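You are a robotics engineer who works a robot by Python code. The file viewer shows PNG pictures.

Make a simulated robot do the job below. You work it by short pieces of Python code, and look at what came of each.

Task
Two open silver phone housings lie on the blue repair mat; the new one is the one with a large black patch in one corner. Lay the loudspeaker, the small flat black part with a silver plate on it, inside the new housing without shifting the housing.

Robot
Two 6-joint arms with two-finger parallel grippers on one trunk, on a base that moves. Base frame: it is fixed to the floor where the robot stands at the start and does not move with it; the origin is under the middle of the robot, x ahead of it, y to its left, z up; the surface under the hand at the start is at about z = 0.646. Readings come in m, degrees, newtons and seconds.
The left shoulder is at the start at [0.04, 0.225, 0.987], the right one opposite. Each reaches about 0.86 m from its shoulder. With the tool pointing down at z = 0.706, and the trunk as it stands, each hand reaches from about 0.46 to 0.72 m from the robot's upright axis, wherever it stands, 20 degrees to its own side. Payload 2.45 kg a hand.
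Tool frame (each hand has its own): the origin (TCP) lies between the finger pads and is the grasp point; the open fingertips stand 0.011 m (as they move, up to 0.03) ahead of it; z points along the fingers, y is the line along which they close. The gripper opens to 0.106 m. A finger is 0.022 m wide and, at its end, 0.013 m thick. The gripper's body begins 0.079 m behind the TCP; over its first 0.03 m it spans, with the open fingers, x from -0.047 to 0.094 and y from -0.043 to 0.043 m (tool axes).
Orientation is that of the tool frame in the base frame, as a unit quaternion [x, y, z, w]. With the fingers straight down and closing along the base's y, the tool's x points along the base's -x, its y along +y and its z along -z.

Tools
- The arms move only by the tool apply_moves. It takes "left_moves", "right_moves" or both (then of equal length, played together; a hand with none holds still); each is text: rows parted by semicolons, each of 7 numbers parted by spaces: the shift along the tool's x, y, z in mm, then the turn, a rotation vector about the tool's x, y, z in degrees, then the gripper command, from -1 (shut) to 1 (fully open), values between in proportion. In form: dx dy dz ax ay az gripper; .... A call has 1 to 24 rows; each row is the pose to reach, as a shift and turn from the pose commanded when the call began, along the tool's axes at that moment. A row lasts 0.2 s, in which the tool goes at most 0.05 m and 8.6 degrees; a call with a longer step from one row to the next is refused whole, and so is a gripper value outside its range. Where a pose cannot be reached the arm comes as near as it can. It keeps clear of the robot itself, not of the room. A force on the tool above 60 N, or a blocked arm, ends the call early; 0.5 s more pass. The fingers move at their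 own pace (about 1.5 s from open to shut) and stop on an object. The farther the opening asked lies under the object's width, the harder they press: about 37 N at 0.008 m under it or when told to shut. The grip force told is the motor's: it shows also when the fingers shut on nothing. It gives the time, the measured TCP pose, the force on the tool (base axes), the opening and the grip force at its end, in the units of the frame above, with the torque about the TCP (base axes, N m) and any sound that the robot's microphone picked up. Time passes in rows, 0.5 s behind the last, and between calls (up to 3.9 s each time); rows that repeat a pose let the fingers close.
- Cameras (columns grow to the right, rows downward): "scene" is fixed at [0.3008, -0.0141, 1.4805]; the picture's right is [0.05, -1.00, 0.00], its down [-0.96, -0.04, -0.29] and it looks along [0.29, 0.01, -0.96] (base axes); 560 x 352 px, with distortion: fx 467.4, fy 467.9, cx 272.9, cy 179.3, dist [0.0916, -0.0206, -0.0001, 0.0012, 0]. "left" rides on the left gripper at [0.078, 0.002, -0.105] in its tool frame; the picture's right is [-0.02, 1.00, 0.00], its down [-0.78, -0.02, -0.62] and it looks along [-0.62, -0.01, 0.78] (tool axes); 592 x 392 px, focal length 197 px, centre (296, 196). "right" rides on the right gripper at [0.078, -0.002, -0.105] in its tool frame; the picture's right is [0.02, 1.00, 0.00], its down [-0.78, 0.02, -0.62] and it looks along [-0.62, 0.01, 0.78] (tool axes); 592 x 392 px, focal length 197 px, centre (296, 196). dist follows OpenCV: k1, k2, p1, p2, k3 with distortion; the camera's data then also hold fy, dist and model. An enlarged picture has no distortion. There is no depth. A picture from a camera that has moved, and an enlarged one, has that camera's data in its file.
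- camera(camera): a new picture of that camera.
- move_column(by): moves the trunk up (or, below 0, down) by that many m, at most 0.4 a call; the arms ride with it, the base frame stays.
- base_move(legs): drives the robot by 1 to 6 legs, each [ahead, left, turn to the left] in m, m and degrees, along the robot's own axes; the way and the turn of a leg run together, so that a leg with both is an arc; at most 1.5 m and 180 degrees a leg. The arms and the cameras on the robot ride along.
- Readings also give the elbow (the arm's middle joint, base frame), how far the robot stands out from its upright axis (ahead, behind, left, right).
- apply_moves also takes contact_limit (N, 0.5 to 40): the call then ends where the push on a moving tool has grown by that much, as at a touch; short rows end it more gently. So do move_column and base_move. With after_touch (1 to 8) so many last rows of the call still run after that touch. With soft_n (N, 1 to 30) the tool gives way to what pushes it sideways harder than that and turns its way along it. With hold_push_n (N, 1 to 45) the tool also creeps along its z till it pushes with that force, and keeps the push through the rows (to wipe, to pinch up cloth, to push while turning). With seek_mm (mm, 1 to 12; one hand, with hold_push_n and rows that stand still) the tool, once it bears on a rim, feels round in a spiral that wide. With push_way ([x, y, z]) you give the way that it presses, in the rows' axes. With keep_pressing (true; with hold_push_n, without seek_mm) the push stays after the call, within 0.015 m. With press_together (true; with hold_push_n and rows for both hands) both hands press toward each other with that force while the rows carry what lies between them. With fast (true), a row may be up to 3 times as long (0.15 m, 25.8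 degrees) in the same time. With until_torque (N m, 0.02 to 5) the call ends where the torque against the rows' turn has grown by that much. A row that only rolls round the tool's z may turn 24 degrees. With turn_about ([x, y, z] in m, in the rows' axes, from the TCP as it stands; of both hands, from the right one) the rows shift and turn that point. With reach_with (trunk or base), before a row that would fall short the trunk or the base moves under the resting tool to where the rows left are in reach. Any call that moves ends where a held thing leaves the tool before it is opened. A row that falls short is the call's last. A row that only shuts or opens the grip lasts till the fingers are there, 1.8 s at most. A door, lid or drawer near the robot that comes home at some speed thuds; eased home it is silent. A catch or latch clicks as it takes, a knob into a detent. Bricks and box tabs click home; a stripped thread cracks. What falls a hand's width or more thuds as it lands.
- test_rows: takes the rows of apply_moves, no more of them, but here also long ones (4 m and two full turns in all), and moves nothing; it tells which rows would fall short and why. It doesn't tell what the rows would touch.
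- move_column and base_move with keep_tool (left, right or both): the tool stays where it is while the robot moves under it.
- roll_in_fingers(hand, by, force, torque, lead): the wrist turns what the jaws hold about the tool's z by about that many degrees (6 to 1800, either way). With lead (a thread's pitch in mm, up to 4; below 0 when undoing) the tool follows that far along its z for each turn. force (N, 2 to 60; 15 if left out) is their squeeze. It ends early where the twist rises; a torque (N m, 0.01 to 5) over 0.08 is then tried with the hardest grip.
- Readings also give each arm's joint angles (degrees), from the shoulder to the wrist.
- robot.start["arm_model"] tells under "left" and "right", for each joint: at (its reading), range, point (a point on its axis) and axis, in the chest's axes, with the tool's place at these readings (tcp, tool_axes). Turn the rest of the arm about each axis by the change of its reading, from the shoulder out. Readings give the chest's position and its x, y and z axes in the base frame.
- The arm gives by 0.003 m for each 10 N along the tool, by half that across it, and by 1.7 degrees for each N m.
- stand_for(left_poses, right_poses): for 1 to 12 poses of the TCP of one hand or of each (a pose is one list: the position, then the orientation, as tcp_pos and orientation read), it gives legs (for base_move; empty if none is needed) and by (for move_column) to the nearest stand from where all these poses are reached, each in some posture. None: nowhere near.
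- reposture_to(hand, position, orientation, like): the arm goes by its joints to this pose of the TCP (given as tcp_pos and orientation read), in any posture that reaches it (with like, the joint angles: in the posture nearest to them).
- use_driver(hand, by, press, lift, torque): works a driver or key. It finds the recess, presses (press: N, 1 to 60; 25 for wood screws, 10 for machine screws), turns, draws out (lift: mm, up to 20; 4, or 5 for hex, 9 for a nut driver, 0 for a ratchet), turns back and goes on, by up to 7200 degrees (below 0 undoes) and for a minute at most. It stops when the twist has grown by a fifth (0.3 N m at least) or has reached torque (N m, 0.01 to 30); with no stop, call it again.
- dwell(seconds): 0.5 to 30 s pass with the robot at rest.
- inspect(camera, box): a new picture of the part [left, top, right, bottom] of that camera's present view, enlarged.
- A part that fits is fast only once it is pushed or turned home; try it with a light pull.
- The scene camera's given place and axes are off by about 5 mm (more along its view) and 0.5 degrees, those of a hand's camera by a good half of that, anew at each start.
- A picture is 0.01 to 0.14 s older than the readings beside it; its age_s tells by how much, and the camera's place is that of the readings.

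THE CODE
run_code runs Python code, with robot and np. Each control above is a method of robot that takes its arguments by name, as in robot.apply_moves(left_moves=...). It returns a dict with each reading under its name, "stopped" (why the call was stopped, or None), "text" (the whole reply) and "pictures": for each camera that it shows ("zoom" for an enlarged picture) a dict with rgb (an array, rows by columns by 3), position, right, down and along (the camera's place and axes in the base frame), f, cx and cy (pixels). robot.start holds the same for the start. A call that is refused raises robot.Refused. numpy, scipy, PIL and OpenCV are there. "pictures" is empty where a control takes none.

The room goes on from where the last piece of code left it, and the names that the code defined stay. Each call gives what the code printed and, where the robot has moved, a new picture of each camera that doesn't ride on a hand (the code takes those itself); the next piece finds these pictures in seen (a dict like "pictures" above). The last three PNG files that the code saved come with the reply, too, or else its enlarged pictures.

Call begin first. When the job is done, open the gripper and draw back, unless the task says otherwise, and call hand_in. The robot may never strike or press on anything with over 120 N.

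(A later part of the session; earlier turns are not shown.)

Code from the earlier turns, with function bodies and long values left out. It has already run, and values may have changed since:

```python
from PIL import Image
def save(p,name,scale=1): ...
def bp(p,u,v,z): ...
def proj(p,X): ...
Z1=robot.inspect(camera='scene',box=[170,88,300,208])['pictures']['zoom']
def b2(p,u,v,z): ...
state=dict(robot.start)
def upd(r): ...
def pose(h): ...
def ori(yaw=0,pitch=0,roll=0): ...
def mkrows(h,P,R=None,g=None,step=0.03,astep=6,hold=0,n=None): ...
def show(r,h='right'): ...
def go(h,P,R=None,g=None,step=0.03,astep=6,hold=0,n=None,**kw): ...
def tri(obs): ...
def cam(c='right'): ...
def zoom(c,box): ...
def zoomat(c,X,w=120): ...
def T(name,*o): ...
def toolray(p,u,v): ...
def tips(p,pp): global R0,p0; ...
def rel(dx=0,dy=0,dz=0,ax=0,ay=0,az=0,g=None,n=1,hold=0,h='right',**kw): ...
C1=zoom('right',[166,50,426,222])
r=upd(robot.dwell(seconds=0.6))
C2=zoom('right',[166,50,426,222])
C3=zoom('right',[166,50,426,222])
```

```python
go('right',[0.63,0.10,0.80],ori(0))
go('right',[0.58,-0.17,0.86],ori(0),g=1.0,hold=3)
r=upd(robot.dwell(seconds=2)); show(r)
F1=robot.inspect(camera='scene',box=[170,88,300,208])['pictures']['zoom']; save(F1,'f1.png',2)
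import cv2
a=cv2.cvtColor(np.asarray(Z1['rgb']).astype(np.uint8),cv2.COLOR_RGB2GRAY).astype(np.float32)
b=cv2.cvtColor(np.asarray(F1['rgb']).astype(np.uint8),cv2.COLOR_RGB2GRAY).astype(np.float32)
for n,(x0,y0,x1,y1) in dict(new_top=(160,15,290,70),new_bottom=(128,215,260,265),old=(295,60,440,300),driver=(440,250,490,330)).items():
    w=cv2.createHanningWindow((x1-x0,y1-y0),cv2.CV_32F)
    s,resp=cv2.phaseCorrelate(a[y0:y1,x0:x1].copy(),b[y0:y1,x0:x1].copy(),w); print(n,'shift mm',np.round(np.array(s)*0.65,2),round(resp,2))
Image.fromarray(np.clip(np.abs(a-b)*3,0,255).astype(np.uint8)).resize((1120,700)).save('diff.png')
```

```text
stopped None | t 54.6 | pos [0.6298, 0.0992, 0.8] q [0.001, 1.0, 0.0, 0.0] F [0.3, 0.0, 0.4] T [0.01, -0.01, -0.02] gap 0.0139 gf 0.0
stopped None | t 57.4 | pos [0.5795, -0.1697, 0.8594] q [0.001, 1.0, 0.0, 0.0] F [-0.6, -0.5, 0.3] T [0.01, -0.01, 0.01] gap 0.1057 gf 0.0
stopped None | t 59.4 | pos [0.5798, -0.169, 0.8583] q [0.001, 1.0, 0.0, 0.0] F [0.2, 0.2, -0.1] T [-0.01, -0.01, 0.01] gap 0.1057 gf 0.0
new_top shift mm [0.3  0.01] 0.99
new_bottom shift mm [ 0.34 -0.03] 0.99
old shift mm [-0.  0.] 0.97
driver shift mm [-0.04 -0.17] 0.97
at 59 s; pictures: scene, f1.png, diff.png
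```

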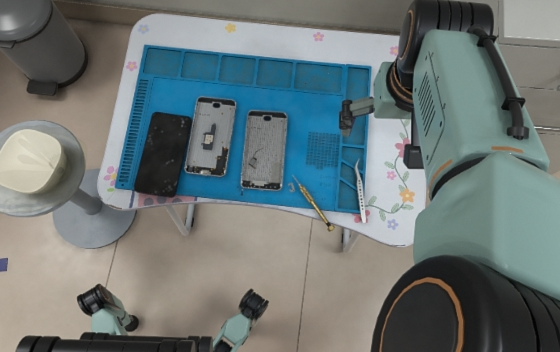

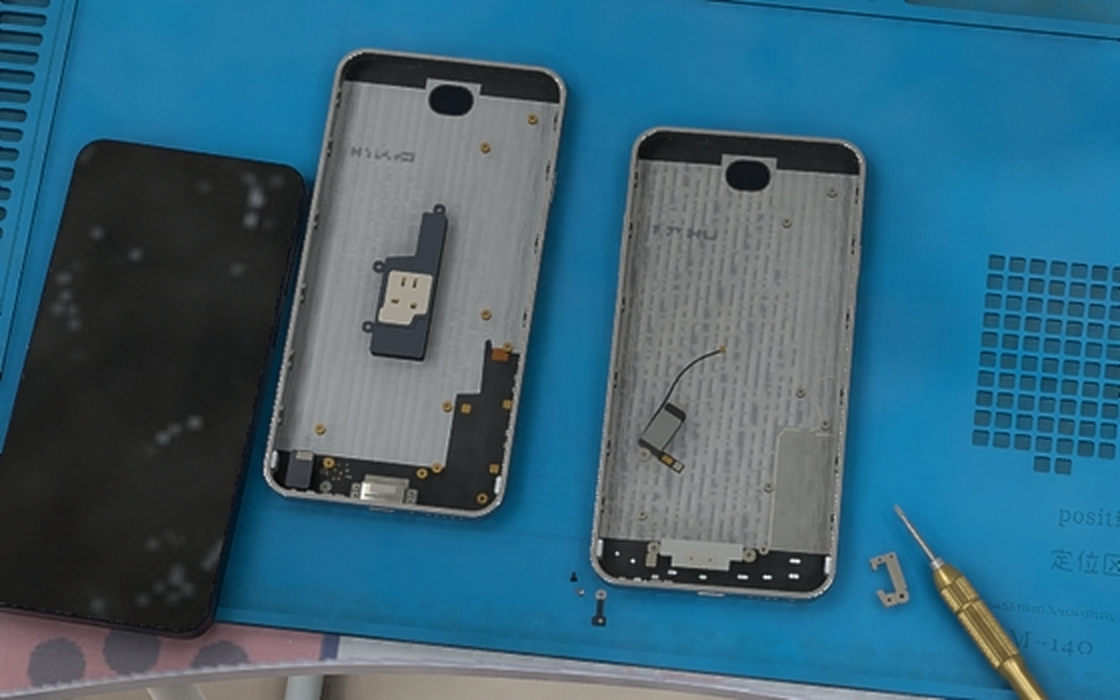

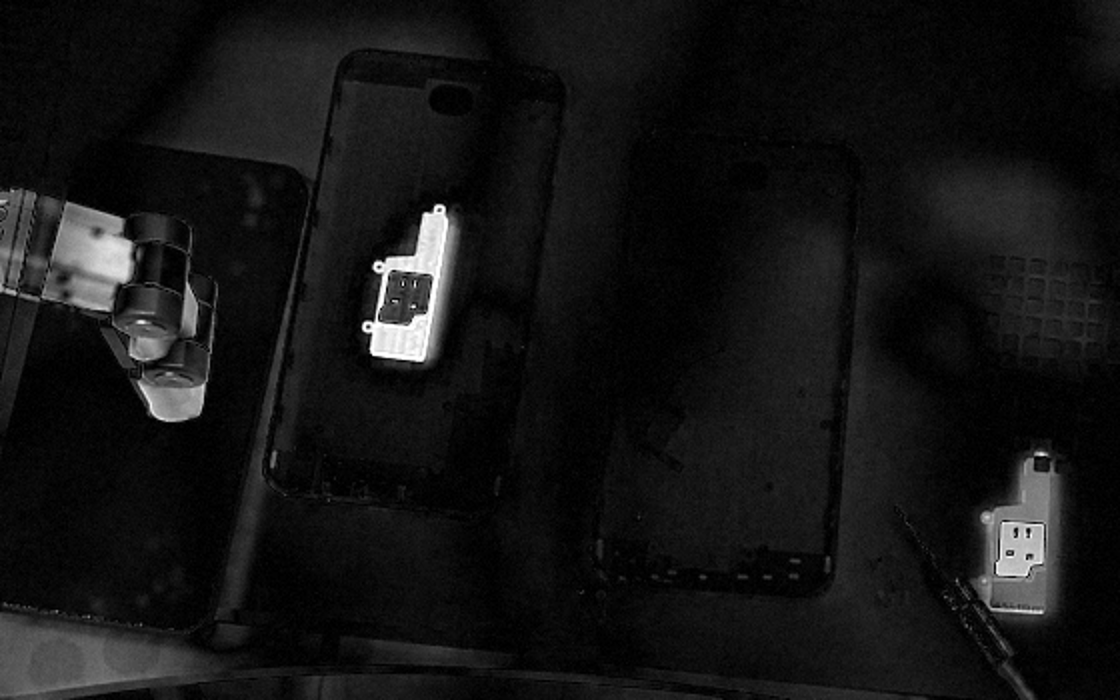

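Request:
hand_in()

```text
Handed in.
```

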